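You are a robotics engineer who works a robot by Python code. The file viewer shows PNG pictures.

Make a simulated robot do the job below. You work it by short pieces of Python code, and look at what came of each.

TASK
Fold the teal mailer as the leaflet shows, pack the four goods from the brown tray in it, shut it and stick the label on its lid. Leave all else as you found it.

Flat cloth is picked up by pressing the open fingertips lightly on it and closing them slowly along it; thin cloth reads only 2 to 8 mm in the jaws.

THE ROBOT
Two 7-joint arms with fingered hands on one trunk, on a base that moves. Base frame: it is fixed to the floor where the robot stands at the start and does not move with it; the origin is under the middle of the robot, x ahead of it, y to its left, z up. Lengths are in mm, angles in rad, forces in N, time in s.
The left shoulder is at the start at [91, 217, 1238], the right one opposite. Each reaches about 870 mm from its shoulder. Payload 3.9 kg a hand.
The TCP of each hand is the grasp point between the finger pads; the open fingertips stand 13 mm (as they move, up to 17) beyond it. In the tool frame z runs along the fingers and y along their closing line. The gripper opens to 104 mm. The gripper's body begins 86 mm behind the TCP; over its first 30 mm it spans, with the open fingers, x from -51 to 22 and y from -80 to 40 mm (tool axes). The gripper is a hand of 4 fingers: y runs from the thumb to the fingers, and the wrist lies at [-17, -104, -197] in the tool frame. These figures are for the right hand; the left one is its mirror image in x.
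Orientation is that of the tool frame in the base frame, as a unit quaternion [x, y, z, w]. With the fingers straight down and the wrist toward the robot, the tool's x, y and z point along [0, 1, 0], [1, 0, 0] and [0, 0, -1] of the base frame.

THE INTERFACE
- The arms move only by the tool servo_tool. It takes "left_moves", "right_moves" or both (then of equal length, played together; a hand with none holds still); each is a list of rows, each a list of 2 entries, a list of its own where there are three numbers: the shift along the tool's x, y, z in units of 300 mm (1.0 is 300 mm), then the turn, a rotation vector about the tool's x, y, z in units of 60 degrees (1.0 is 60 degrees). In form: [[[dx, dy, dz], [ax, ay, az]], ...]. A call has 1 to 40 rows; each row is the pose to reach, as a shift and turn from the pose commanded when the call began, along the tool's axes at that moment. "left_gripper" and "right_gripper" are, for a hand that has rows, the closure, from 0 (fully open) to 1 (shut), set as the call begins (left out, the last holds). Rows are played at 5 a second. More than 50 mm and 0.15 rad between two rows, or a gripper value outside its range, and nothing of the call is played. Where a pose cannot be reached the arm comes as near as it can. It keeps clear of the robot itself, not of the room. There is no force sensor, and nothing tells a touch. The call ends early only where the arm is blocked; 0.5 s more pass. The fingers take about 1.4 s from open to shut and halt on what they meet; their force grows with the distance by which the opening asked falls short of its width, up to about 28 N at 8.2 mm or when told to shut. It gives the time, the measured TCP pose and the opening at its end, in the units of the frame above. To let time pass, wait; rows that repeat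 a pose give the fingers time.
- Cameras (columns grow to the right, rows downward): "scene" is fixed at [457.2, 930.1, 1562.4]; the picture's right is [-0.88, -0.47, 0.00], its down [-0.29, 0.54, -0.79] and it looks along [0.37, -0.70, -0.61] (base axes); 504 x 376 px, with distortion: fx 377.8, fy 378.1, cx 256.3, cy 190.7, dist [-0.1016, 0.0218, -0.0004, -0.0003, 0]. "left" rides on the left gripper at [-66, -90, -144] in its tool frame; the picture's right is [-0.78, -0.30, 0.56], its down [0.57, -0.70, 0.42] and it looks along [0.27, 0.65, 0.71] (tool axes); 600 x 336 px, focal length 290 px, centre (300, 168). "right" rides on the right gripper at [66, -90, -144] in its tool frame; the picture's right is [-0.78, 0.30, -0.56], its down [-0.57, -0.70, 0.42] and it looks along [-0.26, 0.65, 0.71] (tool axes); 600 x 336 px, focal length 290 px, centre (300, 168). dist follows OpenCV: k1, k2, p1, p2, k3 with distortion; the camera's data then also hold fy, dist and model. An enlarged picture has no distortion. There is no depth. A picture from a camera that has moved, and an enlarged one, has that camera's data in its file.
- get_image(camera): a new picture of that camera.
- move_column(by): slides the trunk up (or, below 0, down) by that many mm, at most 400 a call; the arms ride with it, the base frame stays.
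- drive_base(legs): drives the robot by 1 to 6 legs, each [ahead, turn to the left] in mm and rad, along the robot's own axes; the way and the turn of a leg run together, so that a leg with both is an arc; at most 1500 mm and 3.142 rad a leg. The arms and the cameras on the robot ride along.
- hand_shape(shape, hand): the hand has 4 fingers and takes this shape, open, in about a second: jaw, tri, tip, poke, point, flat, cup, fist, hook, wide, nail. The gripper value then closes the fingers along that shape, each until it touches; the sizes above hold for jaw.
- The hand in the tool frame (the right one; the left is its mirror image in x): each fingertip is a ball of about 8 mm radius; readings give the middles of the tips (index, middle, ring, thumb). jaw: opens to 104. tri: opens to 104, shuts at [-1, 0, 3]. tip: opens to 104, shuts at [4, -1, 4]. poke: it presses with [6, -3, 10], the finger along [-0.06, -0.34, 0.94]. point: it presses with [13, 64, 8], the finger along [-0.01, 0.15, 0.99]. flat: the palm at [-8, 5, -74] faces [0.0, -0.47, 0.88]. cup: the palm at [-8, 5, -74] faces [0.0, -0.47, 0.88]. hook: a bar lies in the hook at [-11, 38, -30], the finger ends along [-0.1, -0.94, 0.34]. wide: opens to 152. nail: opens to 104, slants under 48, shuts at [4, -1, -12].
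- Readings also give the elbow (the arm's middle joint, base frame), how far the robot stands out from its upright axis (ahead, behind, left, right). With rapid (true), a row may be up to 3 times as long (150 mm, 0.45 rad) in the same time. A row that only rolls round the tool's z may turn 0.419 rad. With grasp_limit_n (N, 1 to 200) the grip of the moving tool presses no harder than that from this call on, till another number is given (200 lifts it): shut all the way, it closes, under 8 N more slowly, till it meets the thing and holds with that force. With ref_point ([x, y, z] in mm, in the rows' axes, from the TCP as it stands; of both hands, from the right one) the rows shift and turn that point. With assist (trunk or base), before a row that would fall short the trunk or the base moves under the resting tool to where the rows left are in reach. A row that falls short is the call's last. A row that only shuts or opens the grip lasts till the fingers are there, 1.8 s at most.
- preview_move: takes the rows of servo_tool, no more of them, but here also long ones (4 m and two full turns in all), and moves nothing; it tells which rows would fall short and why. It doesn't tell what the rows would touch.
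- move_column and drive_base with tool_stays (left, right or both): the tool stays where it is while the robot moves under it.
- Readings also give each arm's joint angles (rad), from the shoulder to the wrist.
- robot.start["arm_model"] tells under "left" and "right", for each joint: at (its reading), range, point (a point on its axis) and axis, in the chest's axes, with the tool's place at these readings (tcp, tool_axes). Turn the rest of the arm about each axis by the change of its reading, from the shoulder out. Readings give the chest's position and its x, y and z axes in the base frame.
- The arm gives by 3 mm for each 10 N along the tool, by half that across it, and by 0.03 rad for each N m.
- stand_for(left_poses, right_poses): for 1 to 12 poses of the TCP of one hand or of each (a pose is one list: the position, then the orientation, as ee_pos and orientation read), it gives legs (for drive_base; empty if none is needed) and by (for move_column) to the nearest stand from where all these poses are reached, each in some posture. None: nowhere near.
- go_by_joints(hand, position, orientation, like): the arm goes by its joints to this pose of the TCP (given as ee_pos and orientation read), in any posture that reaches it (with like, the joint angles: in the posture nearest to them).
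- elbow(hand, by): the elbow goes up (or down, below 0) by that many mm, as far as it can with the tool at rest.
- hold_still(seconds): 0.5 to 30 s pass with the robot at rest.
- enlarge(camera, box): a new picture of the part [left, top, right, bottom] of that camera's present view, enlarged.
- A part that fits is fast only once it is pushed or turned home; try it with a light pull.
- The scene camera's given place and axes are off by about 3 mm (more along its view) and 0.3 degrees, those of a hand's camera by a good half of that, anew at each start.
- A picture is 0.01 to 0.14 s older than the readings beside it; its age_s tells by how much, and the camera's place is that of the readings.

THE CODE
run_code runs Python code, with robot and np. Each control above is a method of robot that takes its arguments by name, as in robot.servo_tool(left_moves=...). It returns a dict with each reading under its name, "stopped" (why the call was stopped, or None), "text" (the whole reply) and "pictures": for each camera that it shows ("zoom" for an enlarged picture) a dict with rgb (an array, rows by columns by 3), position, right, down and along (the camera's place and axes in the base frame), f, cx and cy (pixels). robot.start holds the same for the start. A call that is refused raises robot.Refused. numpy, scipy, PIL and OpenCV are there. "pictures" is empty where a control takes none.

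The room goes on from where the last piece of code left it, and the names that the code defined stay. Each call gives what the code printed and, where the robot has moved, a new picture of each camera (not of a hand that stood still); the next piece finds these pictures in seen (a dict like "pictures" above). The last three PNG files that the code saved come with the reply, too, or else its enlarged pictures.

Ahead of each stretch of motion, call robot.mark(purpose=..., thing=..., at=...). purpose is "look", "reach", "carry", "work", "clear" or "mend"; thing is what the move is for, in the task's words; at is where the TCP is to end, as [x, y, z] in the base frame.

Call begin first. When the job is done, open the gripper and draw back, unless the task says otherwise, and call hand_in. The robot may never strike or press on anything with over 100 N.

Request:
begin()

```text
The code runs in /workdir/runs/start0.
clock: 0.0
left_ee_pos: [597.0, -15.1, 1038.9]
left_orientation: [0.707, 0.707, 0.0, 0.0]
left_grip_width: 103.8
left_shape: jaw
left_fingertips: [[-12.4, 58.8, 3.6], [11.0, 60.3, 3.2], [35.0, 60.1, 0.0], [0.0, -60.1, 0.8]]
left_joint angles: [1.628, 0.78, -1.403, 1.566, -1.99, 1.236, -1.911]
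left_elbow: [359.5, 313.1, 1290.2]
right_ee_pos: [387.9, -321.6, 981.1]
right_orientation: [0.707, 0.708, 0.0, 0.0]
right_grip_width: 103.6
right_shape: jaw
right_fingertips: [[12.7, 59.6, 2.3], [-11.4, 60.4, 4.2], [-34.9, 58.6, -0.7], [-0.1, -59.6, 1.1]]
right_joint angles: [0.082, 2.559, -0.808, 2.51, -0.347, -0.176, 2.552]
right_elbow: [78.7, -400.1, 1446.1]
trunk travel left (down, up): [-670.0, 270.0]
robot x, y, heading: [-1.0, 0.7, 0.003]
stands out: [675.0, 235.0, 383.0, 477.0]
chest position: [0.5, 0.4, 1217.0]
chest axes: [[1.0, 0.0, -0.0002], [0.0, 1.0, 0.0001], [0.0002, -0.0001, 1.0]]
at 0 s; pictures: scene, right, left
```

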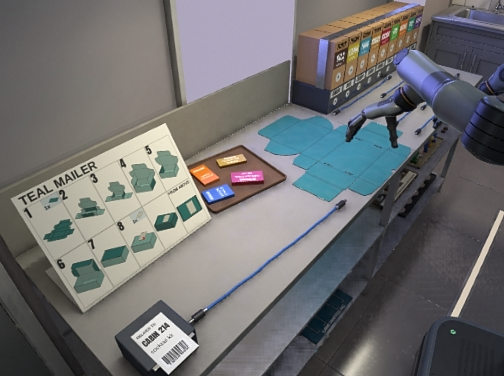

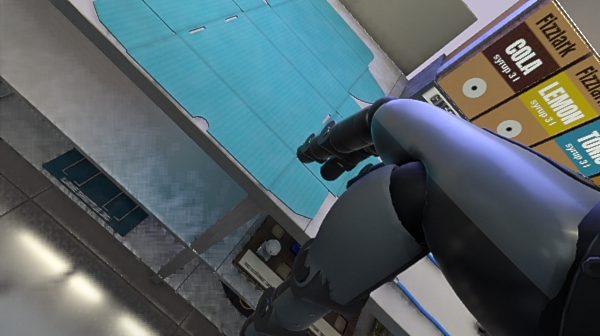

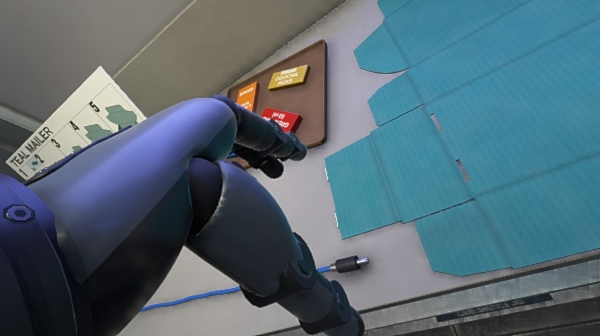

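```python
from PIL import Image
import json
print({k:v for k,v in robot.start.items() if k not in('pictures','text')})
r=robot.enlarge(camera='scene',box=[0,115,220,320])
Image.fromarray(r['pictures']['zoom']['rgb']).save('a.png'); print(r['pictures']['zoom']['rgb'].shape)
r=robot.enlarge(camera='scene',box=[245,95,425,215])
Image.fromarray(r['pictures']['zoom']['rgb']).save('b.png')
r=robot.enlarge(camera='scene',box=[170,130,300,225])
Image.fromarray(r['pictures']['zoom']['rgb']).save('c.png')
```

```text
{'stopped': None, 'clock': 0.0, 'left_ee_pos': [597.0, -15.1, 1038.9], 'left_orientation': [0.707, 0.707, 0.0, 0.0], 'left_grip_width': 103.8, 'left_shape': 'jaw', 'left_fingertips': [[-12.4, 58.8, 3.6], [11.0, 60.3, 3.2], [35.0, 60.1, 0.0], [0.0, -60.1, 0.8]], 'left_joint angles': [1.628, 0.78, -1.403, 1.566, -1.99, 1.236, -1.911], 'left_elbow': [359.5, 313.1, 1290.2], 'right_ee_pos': [387.9, -321.6, 981.1], 'right_orientation': [0.707, 0.708, 0.0, 0.0], 'right_grip_width': 103.6, 'right_shape': 'jaw', 'right_fingertips': [[12.7, 59.6, 2.3], [-11.4, 60.4, 4.2], [-34.9, 58.6, -0.7], [-0.1, -59.6, 1.1]], 'right_joint angles': [0.082, 2.559, -0.808, 2.51, -0.347, -0.176, 2.552], 'right_elbow': [78.7, -400.1, 1446.1], 'trunk travel left (down, up)': [-670.0, 270.0], 'robot x, y, heading': [-1.0, 0.7, 0.003], 'stands out': [675.0, 235.0, 383.0, 477.0], 'chest position': [0.5, 0.4, 1217.0], 'chest axes': [[1.0, 0.0, -0.0002], [0.0, 1.0, 0.0001], [0.0002, -0.0001, 1.0]], 'arm_model': {'left': {'at': [1.62787, 0.77981, -1.40324, 1.56539, -1.98915, 1.23569, -1.91044], 'range': [[-1.15192, 2.96706], [-0.40143, 2.56563], [-2.56563, 2.56563], [0.03491, 2.51327], [-2.86234, 2.86234], [-2.00713, 2.00713], [-3.00197, 3.00197]], 'point': [[69.8, 153.7, 0.1], [90.3, 216.7, 20.8], [167.1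, 253.7, 36.9], [359.6, 313.4, 72.1], [435.0, 229.1, 69.6], [492.9, 2.3, 17.7], [526.0, 2.3, -26.3]], 'axis': [[0.0, -0.9554, -0.2954], [-0.0573, -0.2949, 0.9538], [-0.8856, -0.4261, -0.1849], [0.1334, 0.1481, -0.9799], [-0.4497, 0.8902, 0.0733], [0.7528, 0.3335, 0.5675], [-0.6018, -0.0003, 0.7986]], 'slides': [False, False, False, False, False, False, False], 'tcp': [597.3, -14.5, -178.9], 'tool_axes': [[-0.0005, 1.0, 0.0], [1.0, 0.0005, 0.0], [0.0, 0.0, -1.0]]}, 'right': {'at': [0.08238, 2.55953, -0.80826, 2.50996, -0.34784, -0.17663, 2.55115], 'range': [[-1.15192, 2.96706], [-0.40143, 2.56563], [-2.56563, 2.56563], [0.03491, 2.51327], [-2.86234, 2.86234], [-2.00713, 2.00713], [-3.00197, 3.00197]], 'point': [[69.8, -153.4, 0.1], [71.5, -222.9, 0.2], [66.9, -270.7, 72.5], [78.2, -399.5, 231.0], [146.9, -412.7, 142.1], [284.5, -338.8, -39.9], [317.6, -338.9, -83.8]], 'axis': [[0.0, -0.9553, 0.2956], [-0.9966, -0.0243, -0.0787], [-0.0524, -0.5504, 0.8333], [0.6767, 0.5941, 0.4349], [0.4759, 0.0978, -0.874], [0.4446, 0.8307, 0.3351], [0.6019, 0.0, -0.7986]], 'slides': [False, False, False, False, False, False, False], 'tcp': [389.0, -322.1, -236.4], 'tool_axes': [[0.0, 1.0, 0.0], [1.0, 0.0, 0.0001], [0.0001, 0.0, -1.0]]}}}
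(376, 504, 3)
at 0 s; pictures: a.png, b.png, c.png
```

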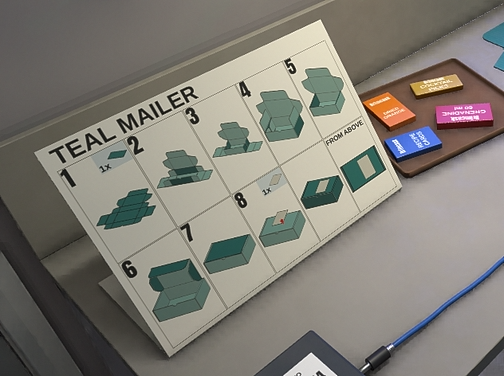

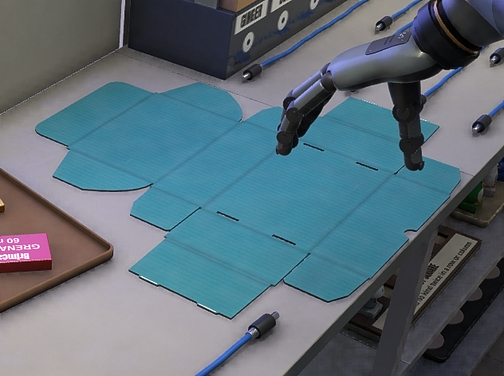

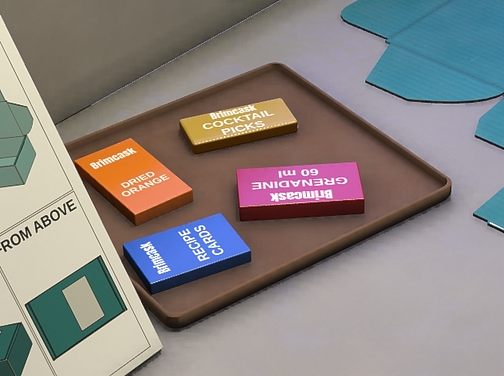

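```python
def Z(cam,box,name=None,scale=2):
    r=robot.enlarge(camera=cam,box=box); p=r['pictures']['zoom']
    im=Image.fromarray(p['rgb'])
    if scale!=1: im=im.resize((im.width*scale,im.height*scale),Image.LANCZOS)
    if name: im.save(name)
    return p
Z('scene',[20,170,104,233],'a.png');Z('scene',[80,135,164,198],'b.png');Z('scene',[45,215,129,278],'c.png')
```

```text
at 0 s; pictures: a.png, b.png, c.png
```

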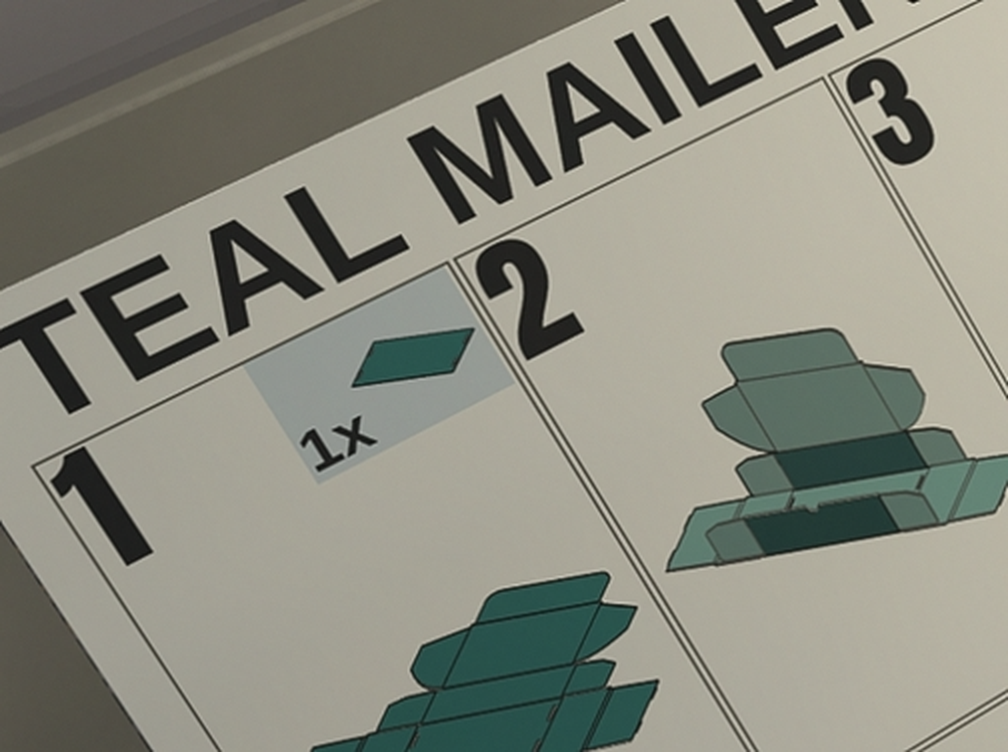

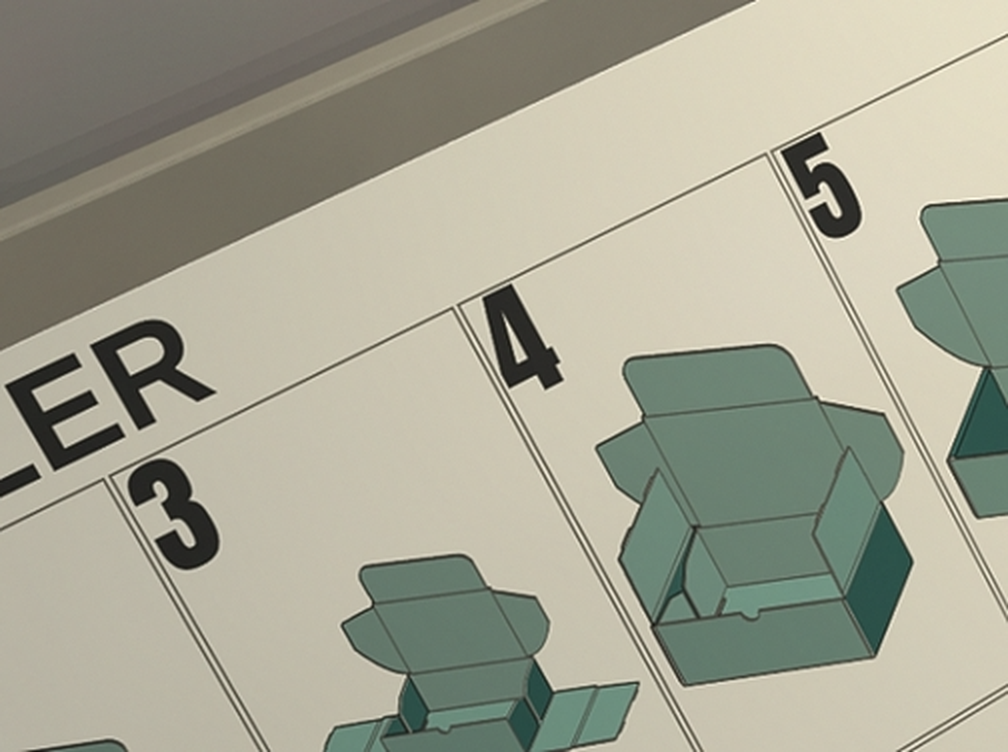

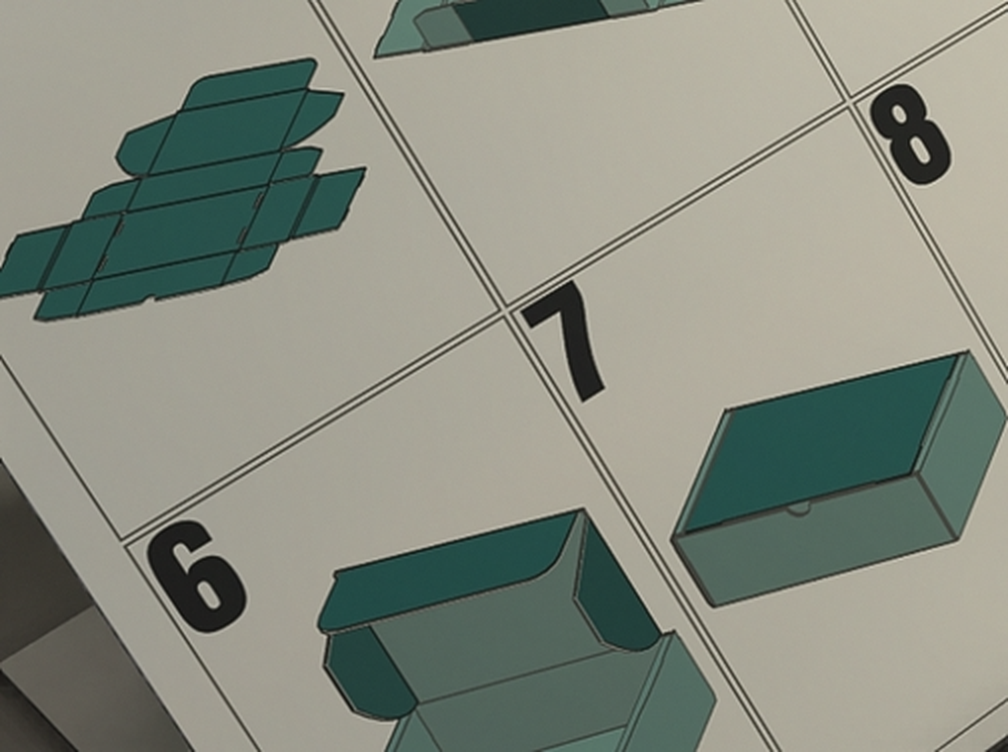

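```python
Z('scene',[90,155,154,203],'a.png');Z('scene',[120,140,184,188],'b.png');Z('scene',[125,185,209,248],'c.png')
```

```text
at 0 s; pictures: a.png, b.png, c.png
```

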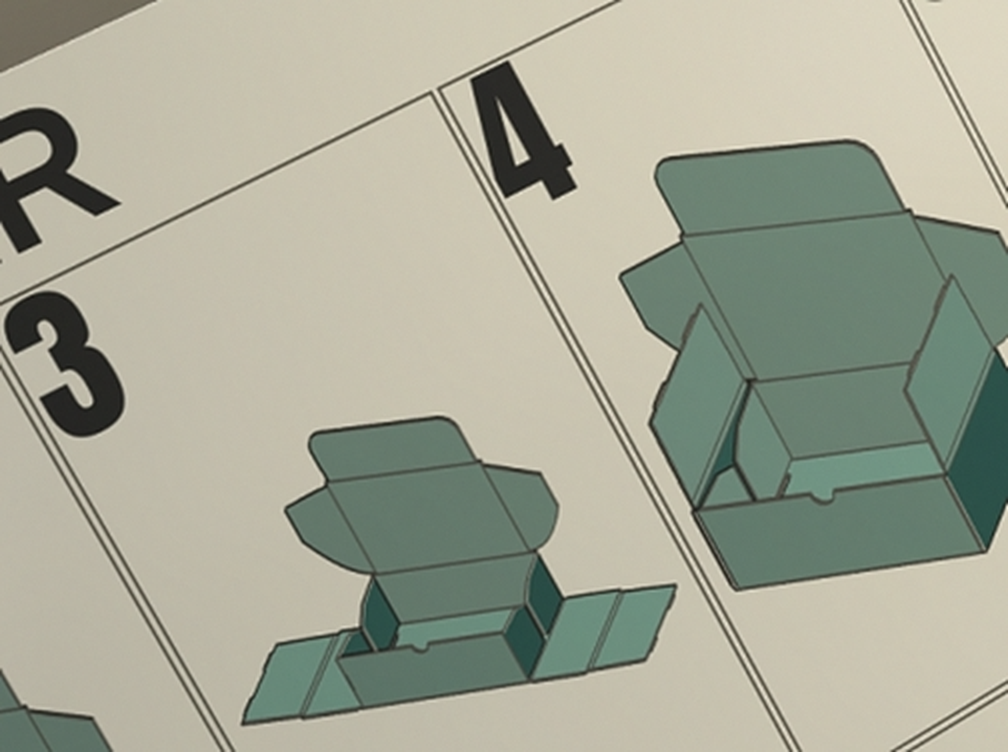

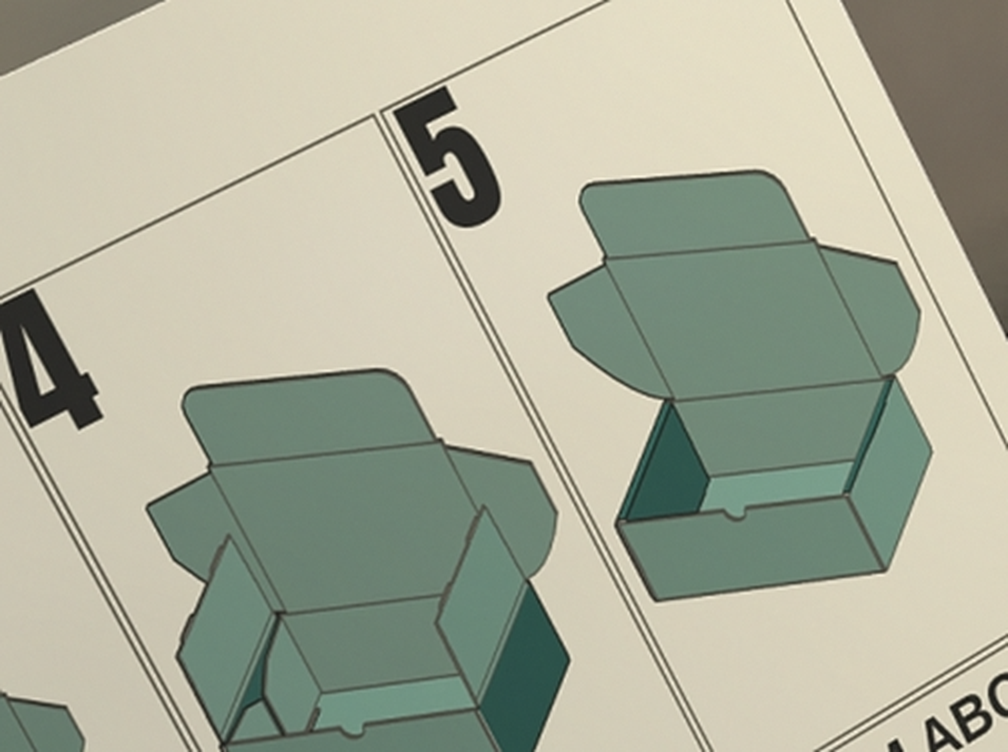

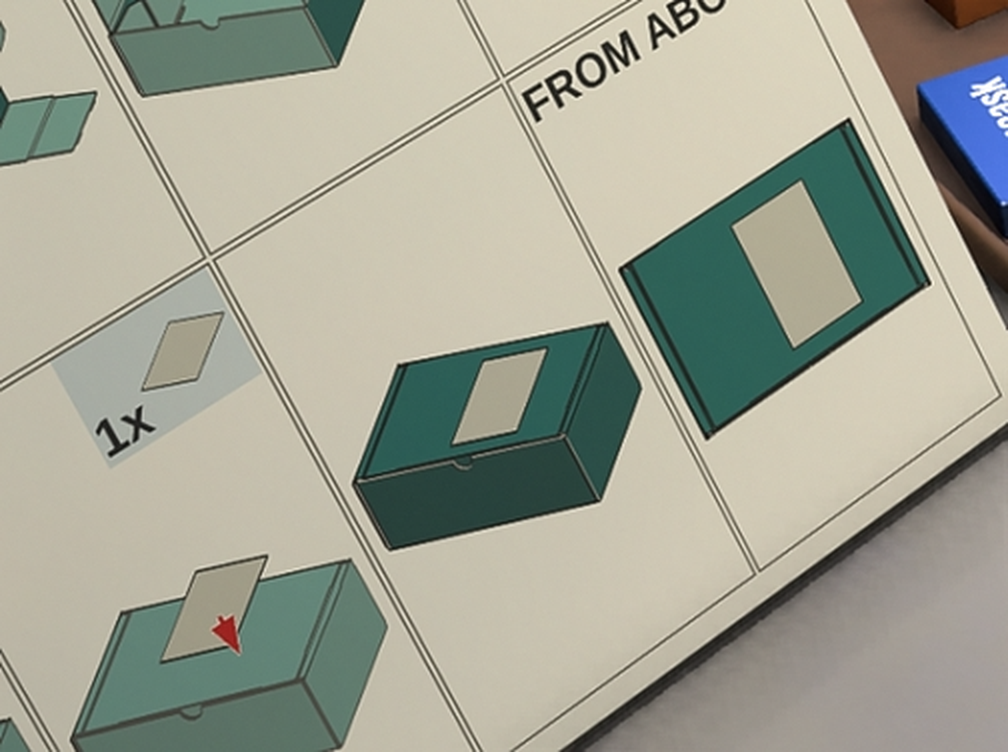

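```python
Z('scene',[58,240,132,296],'a.png');Z('scene',[105,290,220,376],'b.png');Z('left',[300,0,600,290],'c.png')
```

```text
at 0 s; pictures: a.png, b.png, c.png
```

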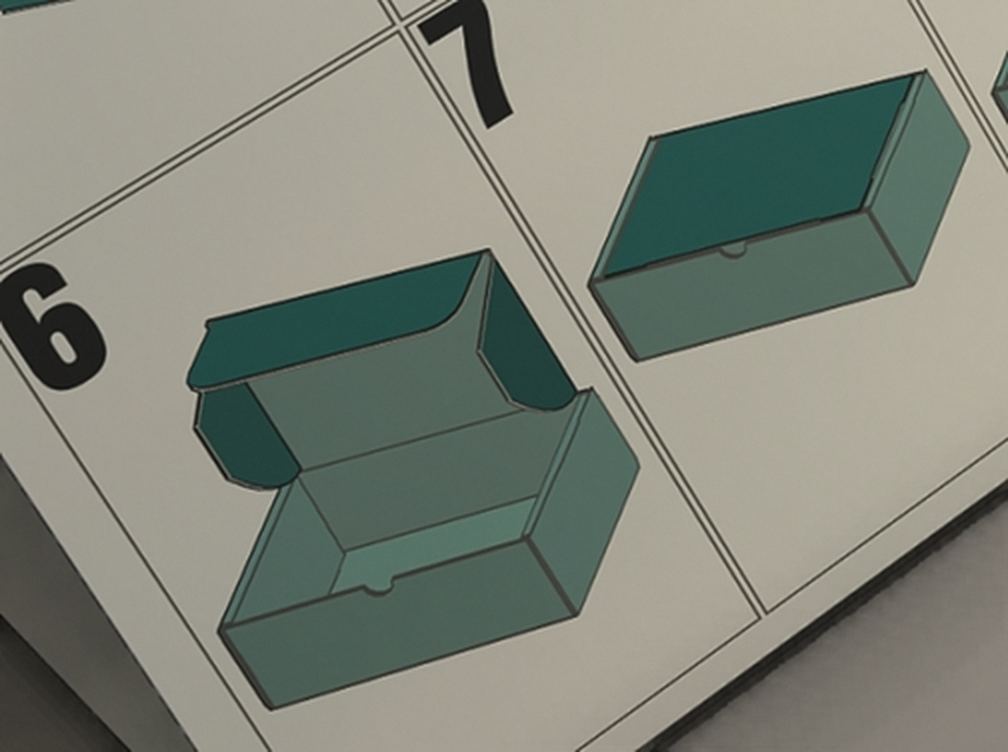

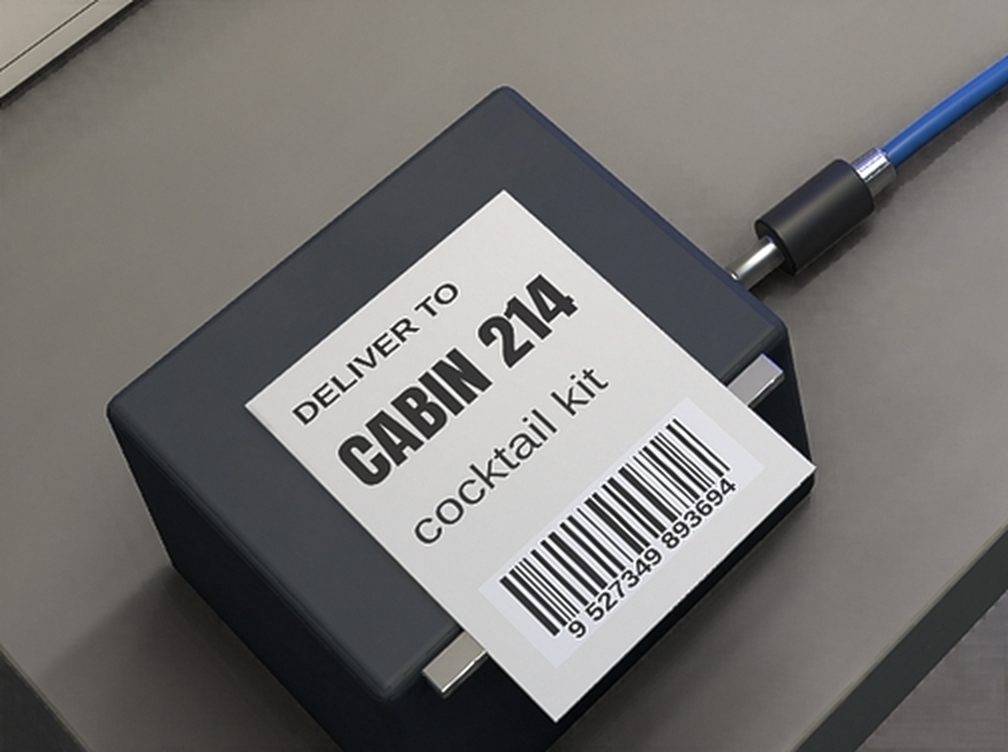

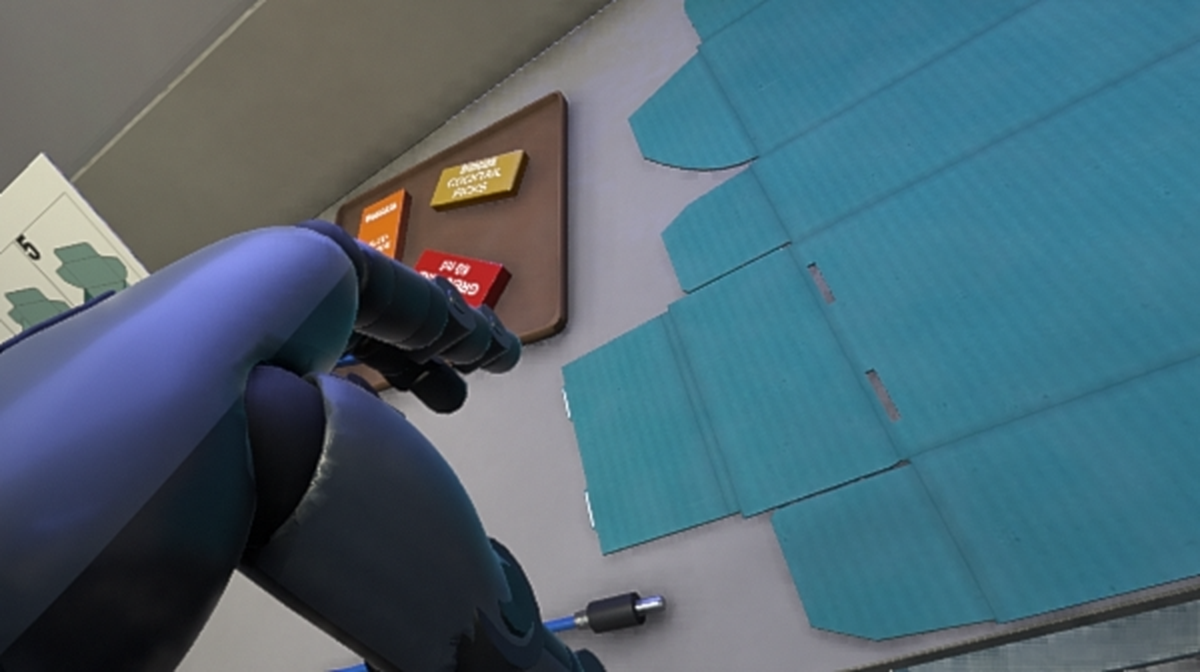

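```python
import cv2
from scipy.spatial.transform import Rotation as Rot
for c,p in robot.start['pictures'].items():
    print(c,{k:v for k,v in p.items() if k!='rgb'})
def ray(p,u,v):
    f=p['f']; fy=p.get('fy',f) or f
    x=(u-p['cx'])/f; y=(v-p['cy'])/fy
    if p.get('dist') is not None and np.any(p.get('dist')):
        K=np.array([[f,0,p['cx']],[0,fy,p['cy']],[0,0,1.]])
        x,y=cv2.undistortPoints(np.array([[[u,v]]],float),K,np.array(p['dist'],float))[0,0]
    d=np.array(p['right'])*x+np.array(p['down'])*y+np.array(p['along'])
    return np.array(p['position'],float),d/np.linalg.norm(d)
def onz(p,u,v,z):
    o,d=ray(p,u,v); return o+d*(z-o[2])/d[2]
def proj(p,P):
    P=np.atleast_2d(np.array(P,float))-np.array(p['position'])
    M=np.array([p['right'],p['down'],p['along']],float).T
    c=np.linalg.solve(M,P.T).T
    x=c[:,0]/c[:,2]; y=c[:,1]/c[:,2]
    f=p['f']; fy=p.get('fy',f) or f
    if p.get('dist') is not None and np.any(p.get('dist')):
        k1,k2,p1,p2,k3=p['dist']; r2=x*x+y*y; k=1+k1*r2+k2*r2**2+k3*r2**3
        x,y=x*k+2*p1*x*y+p2*(r2+2*x*x), y*k+p1*(r2+2*y*y)+2*p2*x*y
    return np.c_[x*f+p['cx'],y*fy+p['cy']]
def tri(*obs):
    A=np.zeros((3,3));b=np.zeros(3);R=[]
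    for p,u,v in obs:
        o,d=ray(p,u,v);M=np.eye(3)-np.outer(d,d);A+=M;b+=M@o;R.append((o,M))
    X=np.linalg.solve(A,b);return X,[round(float(np.linalg.norm(M@(X-o))),1) for o,M in R]
def Z(cam,box,name=None,scale=2):
    r=robot.enlarge(camera=cam,box=box); p=dict(r['pictures']['zoom'])
    if scale!=1:
        h,w=p['rgb'].shape[:2]
        p['rgb']=cv2.resize(p['rgb'],(w*scale,h*scale),interpolation=cv2.INTER_CUBIC)
        p['f']*=scale
        if p.get('fy'):p['fy']*=scale
        p['cx']=(p['cx']+.5)*scale-.5;p['cy']=(p['cy']+.5)*scale-.5
    if name: Image.fromarray(p['rgb']).save(name)
    return p
zs=Z('scene',[250,100,420,210],'a.png')
zl=Z('left',[300,0,600,290],'b.png')
zr=Z('right',[80,0,400,230],'c.png')
print({k:v for k,v in zs.items() if k!='rgb'})
```

```text
scene {'position': array([ 457.2,  930.1, 1562.4]), 'right': array([-0.8831, -0.4691,  0.    ]), 'down': array([-0.2885,  0.5431, -0.7885]), 'along': array([ 0.3699, -0.6964, -0.615 ]), 'f': 377.8, 'cx': 256.3, 'cy': 190.7, 'fy': 378.1, 'dist': array([-0.1016,  0.0218, -0.0004, -0.0003,  0.    ]), 'model': 'radial', 'age_s': 0.089}
right {'position': array([ 298.5, -256.8, 1124.2]), 'right': array([ 0.2955, -0.7752,  0.5583]), 'down': array([-0.7012, -0.5729, -0.4244]), 'along': array([ 0.6488, -0.2661, -0.7128]), 'f': 290.4, 'cx': 300.0, 'cy': 168.0, 'age_s': 0.034}
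left {'position': array([ 508.9,  -80.6, 1182.2]), 'right': array([-0.2955, -0.7755, -0.5578]), 'down': array([-0.7022,  0.5722, -0.4236]), 'along': array([ 0.6478,  0.2665, -0.7137]), 'f': 290.4, 'cx': 300.0, 'cy': 168.0, 'age_s': 0.016}
{'position': array([ 457.2,  930.1, 1562.4]), 'right': array([-0.8831, -0.4691,  0.    ]), 'down': array([-0.2885,  0.5431, -0.7885]), 'along': array([ 0.3699, -0.6964, -0.615 ]), 'f': 2186.2, 'cx': 36.7, 'cy': 588.1, 'age_s': 0.089}
at 0 s; pictures: a.png, b.png, c.png
```

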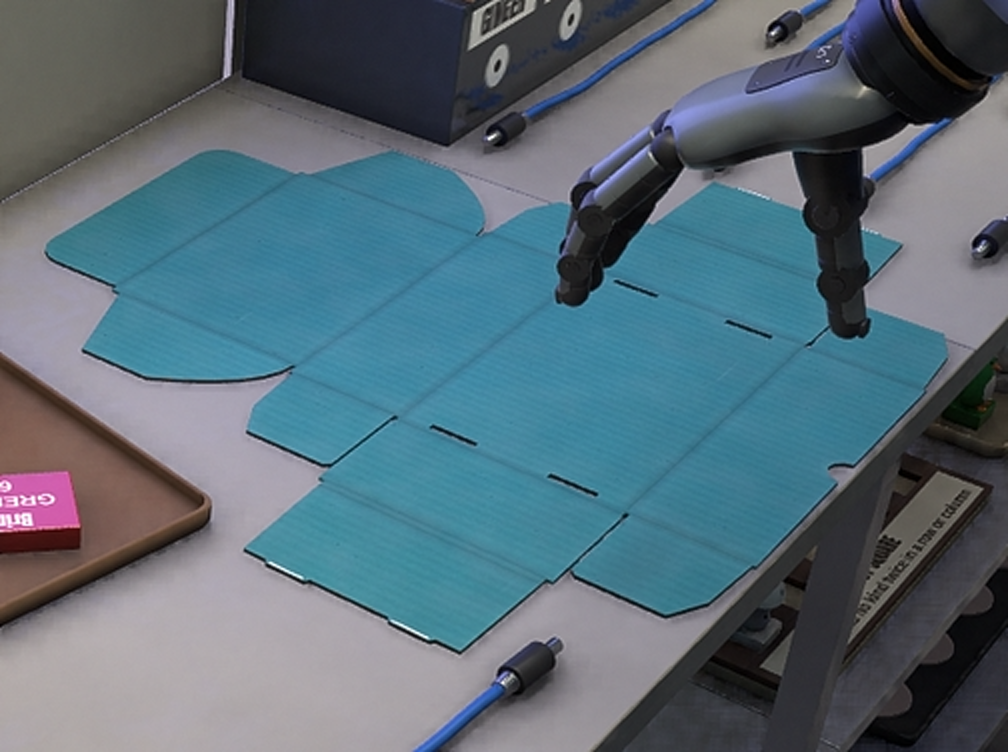

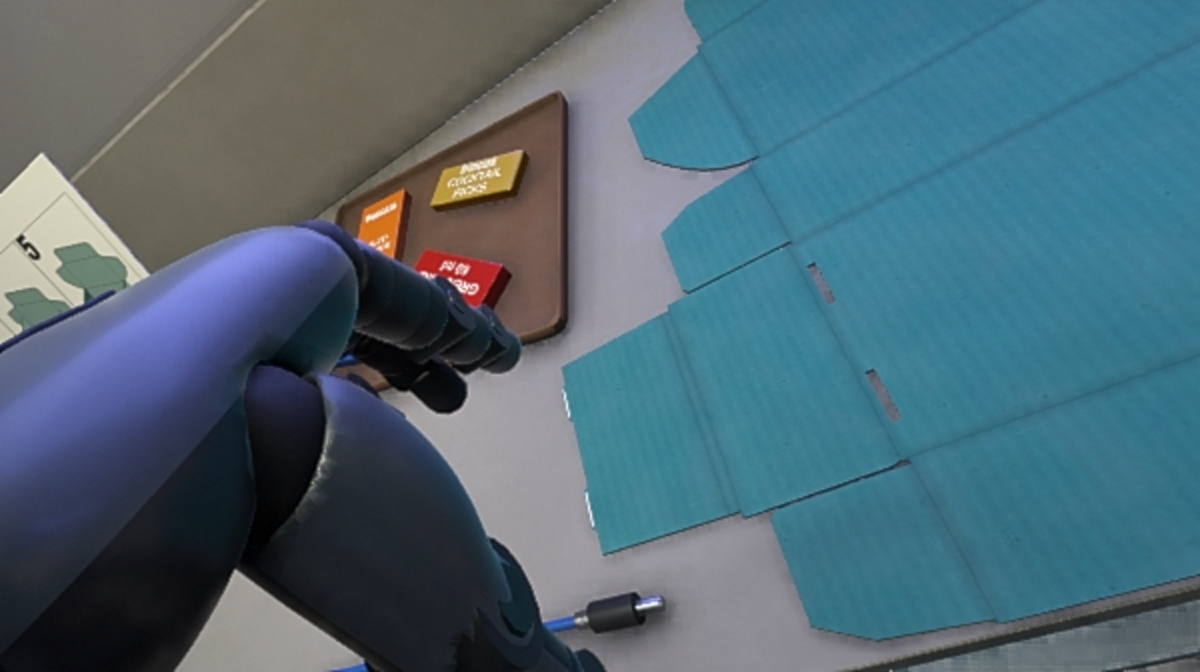

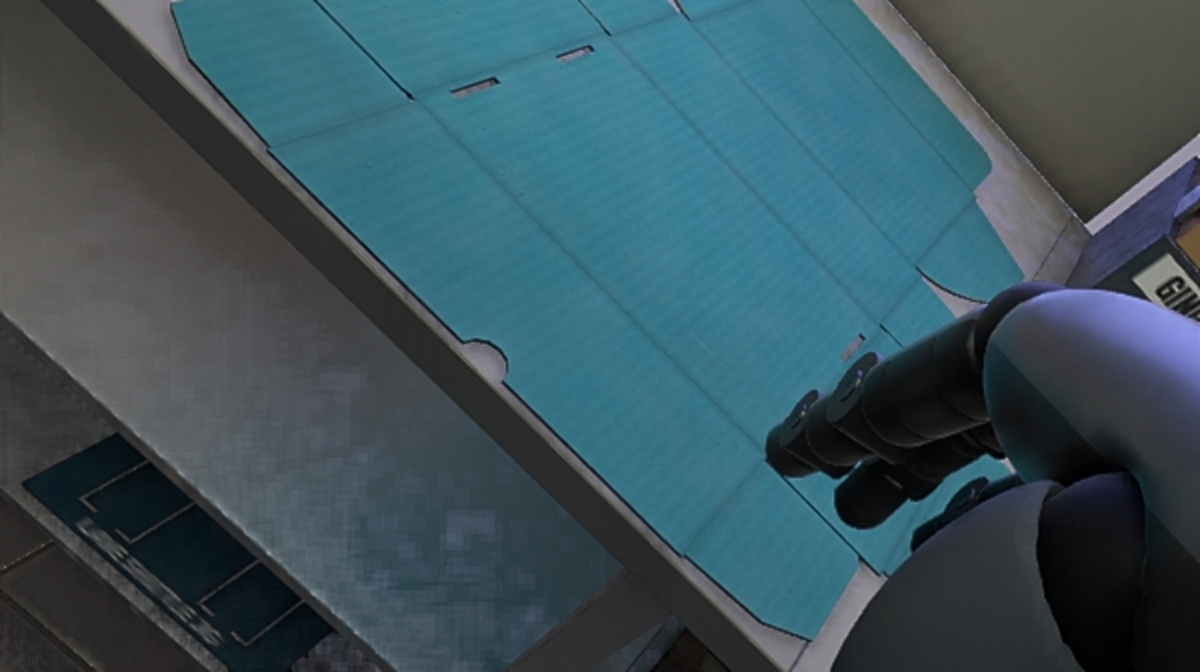

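```python
print(tri((zs,627,515),(zl,908,461),(zr,412,98)))
print(tri((zs,397,417),(zl,791,242),(zr,609,35)))
print(tri((zs,293,367),(zl,757,157),(zr,689,19)))
print(tri((zs,461,651),(zl,604,553)))
print(tri((zs,245,550),(zl,562,367)))
print(tri((zs,667,615),(zl,877,639),(zr,188,58)))
print(tri((zs,482,234),(zr,917,268)))
print(tri((zs,305,174),(zr,976,198)))
print(tri((zs,83,349),(zl,629,119)))
print(tri((zs,946,358),(zr,762,621)))
```

```text
(array([ 636.00723832, -125.10805985,  824.33305911]), [1.8, 2.6, 0.9])
(array([ 787.81925243, -158.67174743,  824.91109141]), [1.3, 2.3, 1.1])
(array([ 865.87688122, -182.3381689 ,  824.71303032]), [1.2, 1.7, 0.6])
(array([679.49763902,  35.52761164, 824.32259136]), [2.1, 2.1])
(array([816.34748536,   6.69726452, 824.24712718]), [2.0, 2.0])
(array([584.45503982, -60.90012264, 811.48312631]), [7.0, 6.3, 4.1])
(array([ 815.09173153, -399.68399138,  826.33172107]), [0.3, 0.3])
(array([ 958.82591765, -428.94709156,  824.78562827]), [0.9, 0.9])
(array([ 991.97736175, -139.04169009,  824.99214142]), [0.9, 0.9])
(array([ 503.07052313, -386.77607855,  824.04201804]), [0.2, 0.2])
at 0 s; pictures: none, as the robot has not moved
```

```python
def topview(p,z,x0,x1,y0,y1,s=1.5,name=None,grid=50,T=None):
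    # image: up = +x, left = +y
    xs=np.arange(x1,x0,-1/s); ys=np.arange(y1,y0,-1/s)
    Y,X=np.meshgrid(ys,xs)
    P=np.c_[X.ravel(),Y.ravel(),np.full(X.size,z)]
    if T is not None: P=T(P)
    uv=proj(p,P).astype(np.float32)
    im=cv2.remap(p['rgb'],uv[:,0].reshape(X.shape),uv[:,1].reshape(X.shape),cv2.INTER_CUBIC)
    im=np.ascontiguousarray(im)
    if grid:
        ov=im.copy()
        for x in range(int(np.ceil(x0/grid))*grid,int(x1)+1,grid):
            r=int(round((x1-x)*s)); cv2.line(ov,(0,r),(im.shape[1],r),(255,255,0),1); cv2.putText(im,str(x),(2,r-2),0,.4,(255,255,255),1);cv2.putText(ov,str(x),(2,r-2),0,.4,(255,255,255),1)
        for y in range(int(np.ceil(y0/grid))*grid,int(y1)+1,grid):
            c=int(round((y1-y)*s)); cv2.line(ov,(c,0),(c,im.shape[0]),(255,255,0),1); cv2.putText(im,str(y),(c+2,12),0,.4,(255,255,255),1);cv2.putText(ov,str(y),(c+2,12),0,.4,(255,255,255),1)
        im=cv2.addWeighted(im,.7,ov,.3,0)
    if name: Image.fromarray(im).save(name)
    return im
topview(zs,824.5,450,1120,-620,100,1.5,'a.png')
sc=robot.get_image(camera='scene')['pictures']['scene']
topview(sc,822,350,1250,-800,950,.75,'b.png',100)
topview(zl,824.5,450,1120,-450,300,1.5,'c.png');
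```

```text
at 0 s; pictures: a.png, b.png, c.png
```

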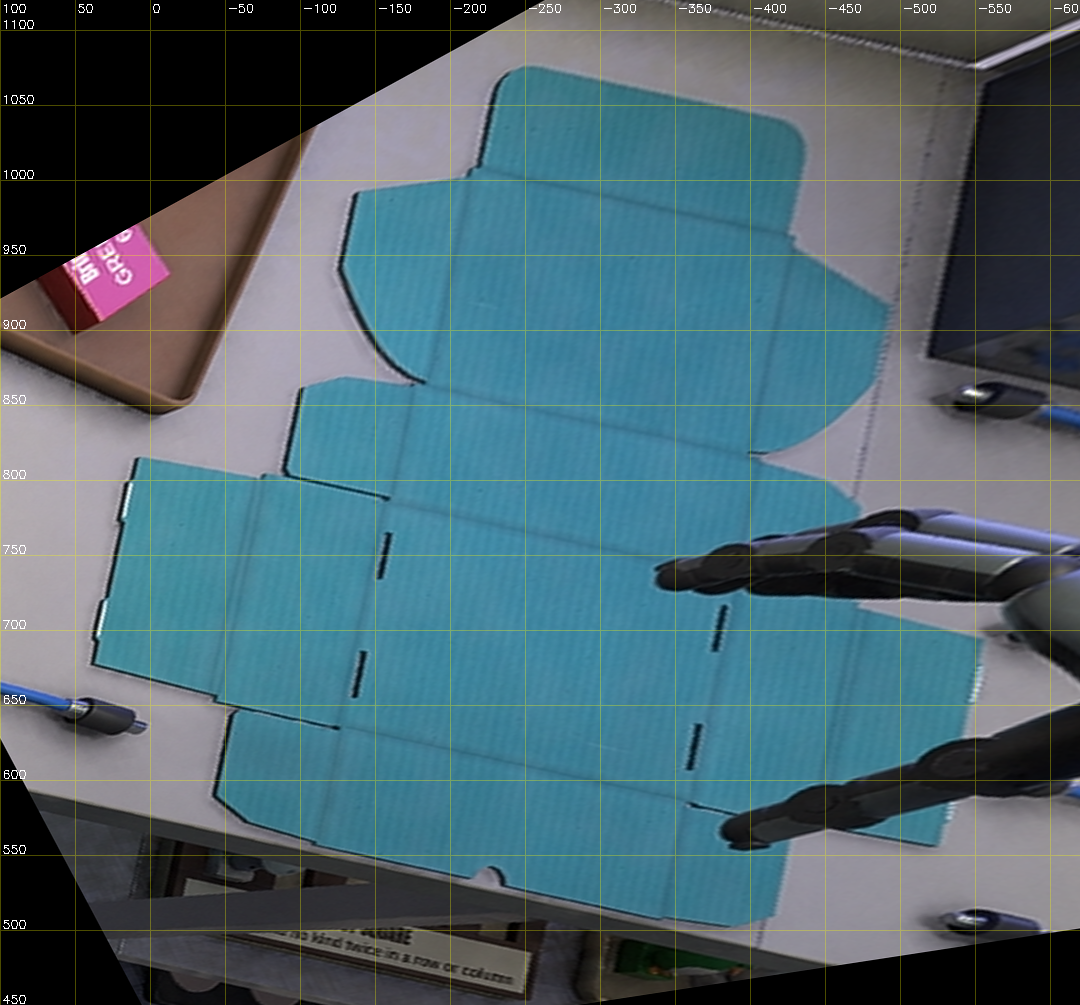

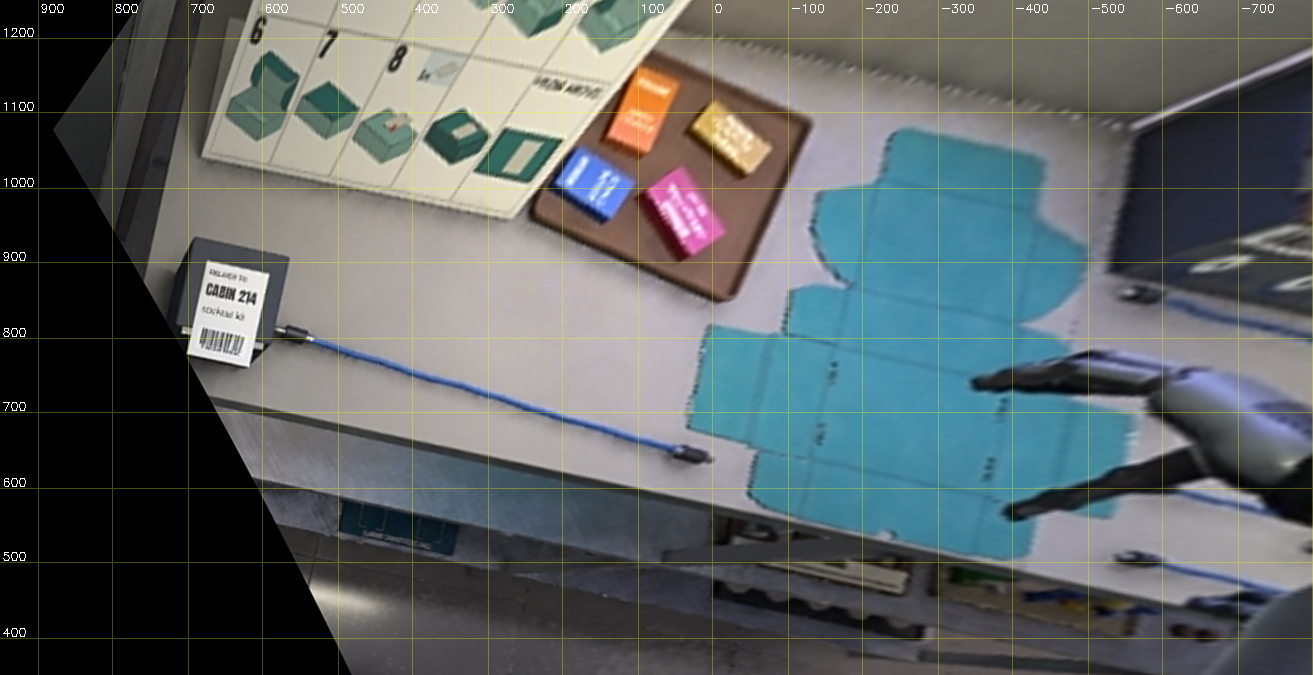

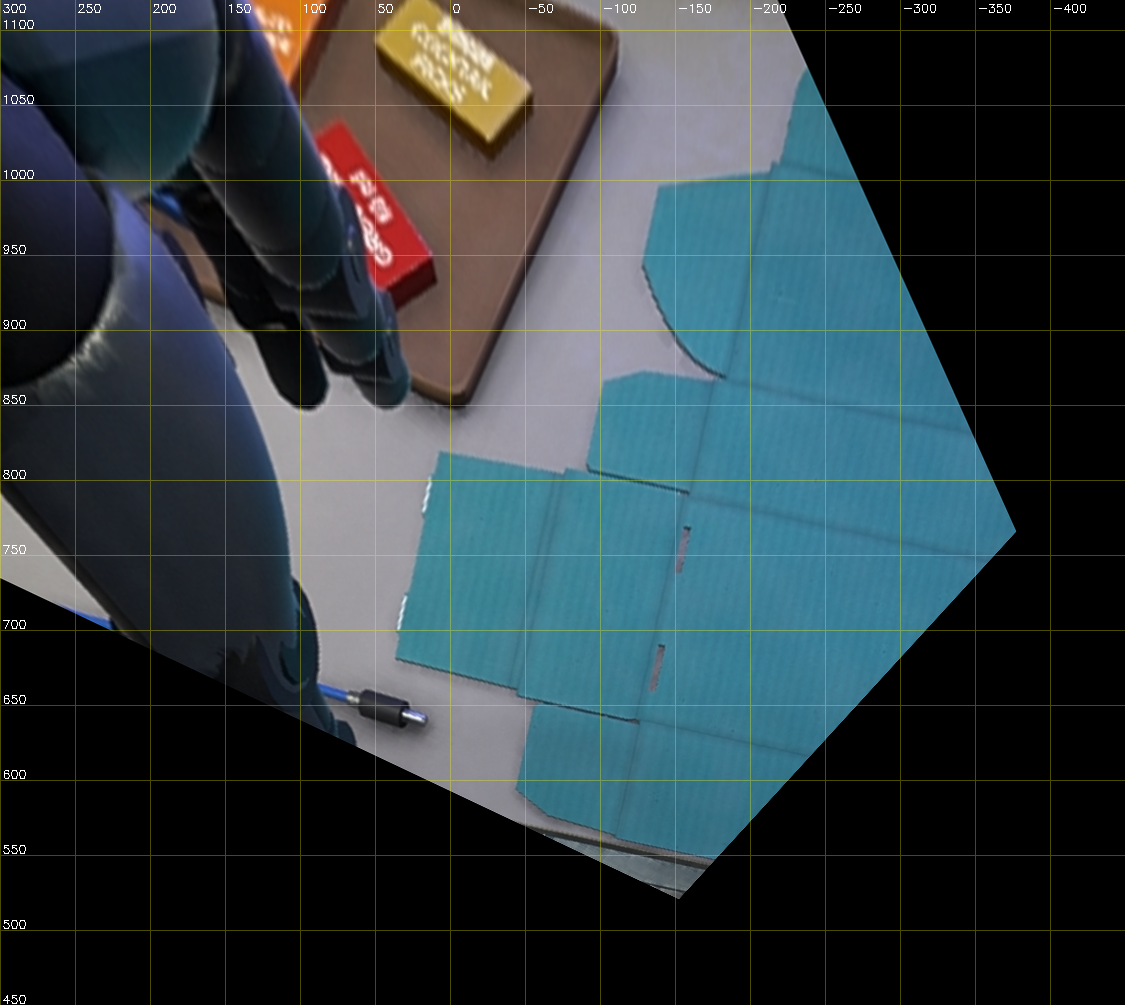

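```python
TZ=822.0
BO=np.array([686.8,-259.7,TZ]); BA=np.radians(-12.1)
def RB(a=None):
    return Rot.from_euler('z',BA if a is None else a).as_matrix()
def B(P): return np.array(P,float)@RB().T+BO
def Bi(P): return (np.array(P,float)-BO)@RB()
topview(zs,2.5,-180,400,-320,320,2,'a.png',20,B)
topview(zl,2.5,-180,400,-120,320,2,'b.png',20,B)
topview(zr,2.5,-200,400,-320,220,2,'c.png',20,B);
```

```text
at 0 s; pictures: a.png, b.png, c.png
```

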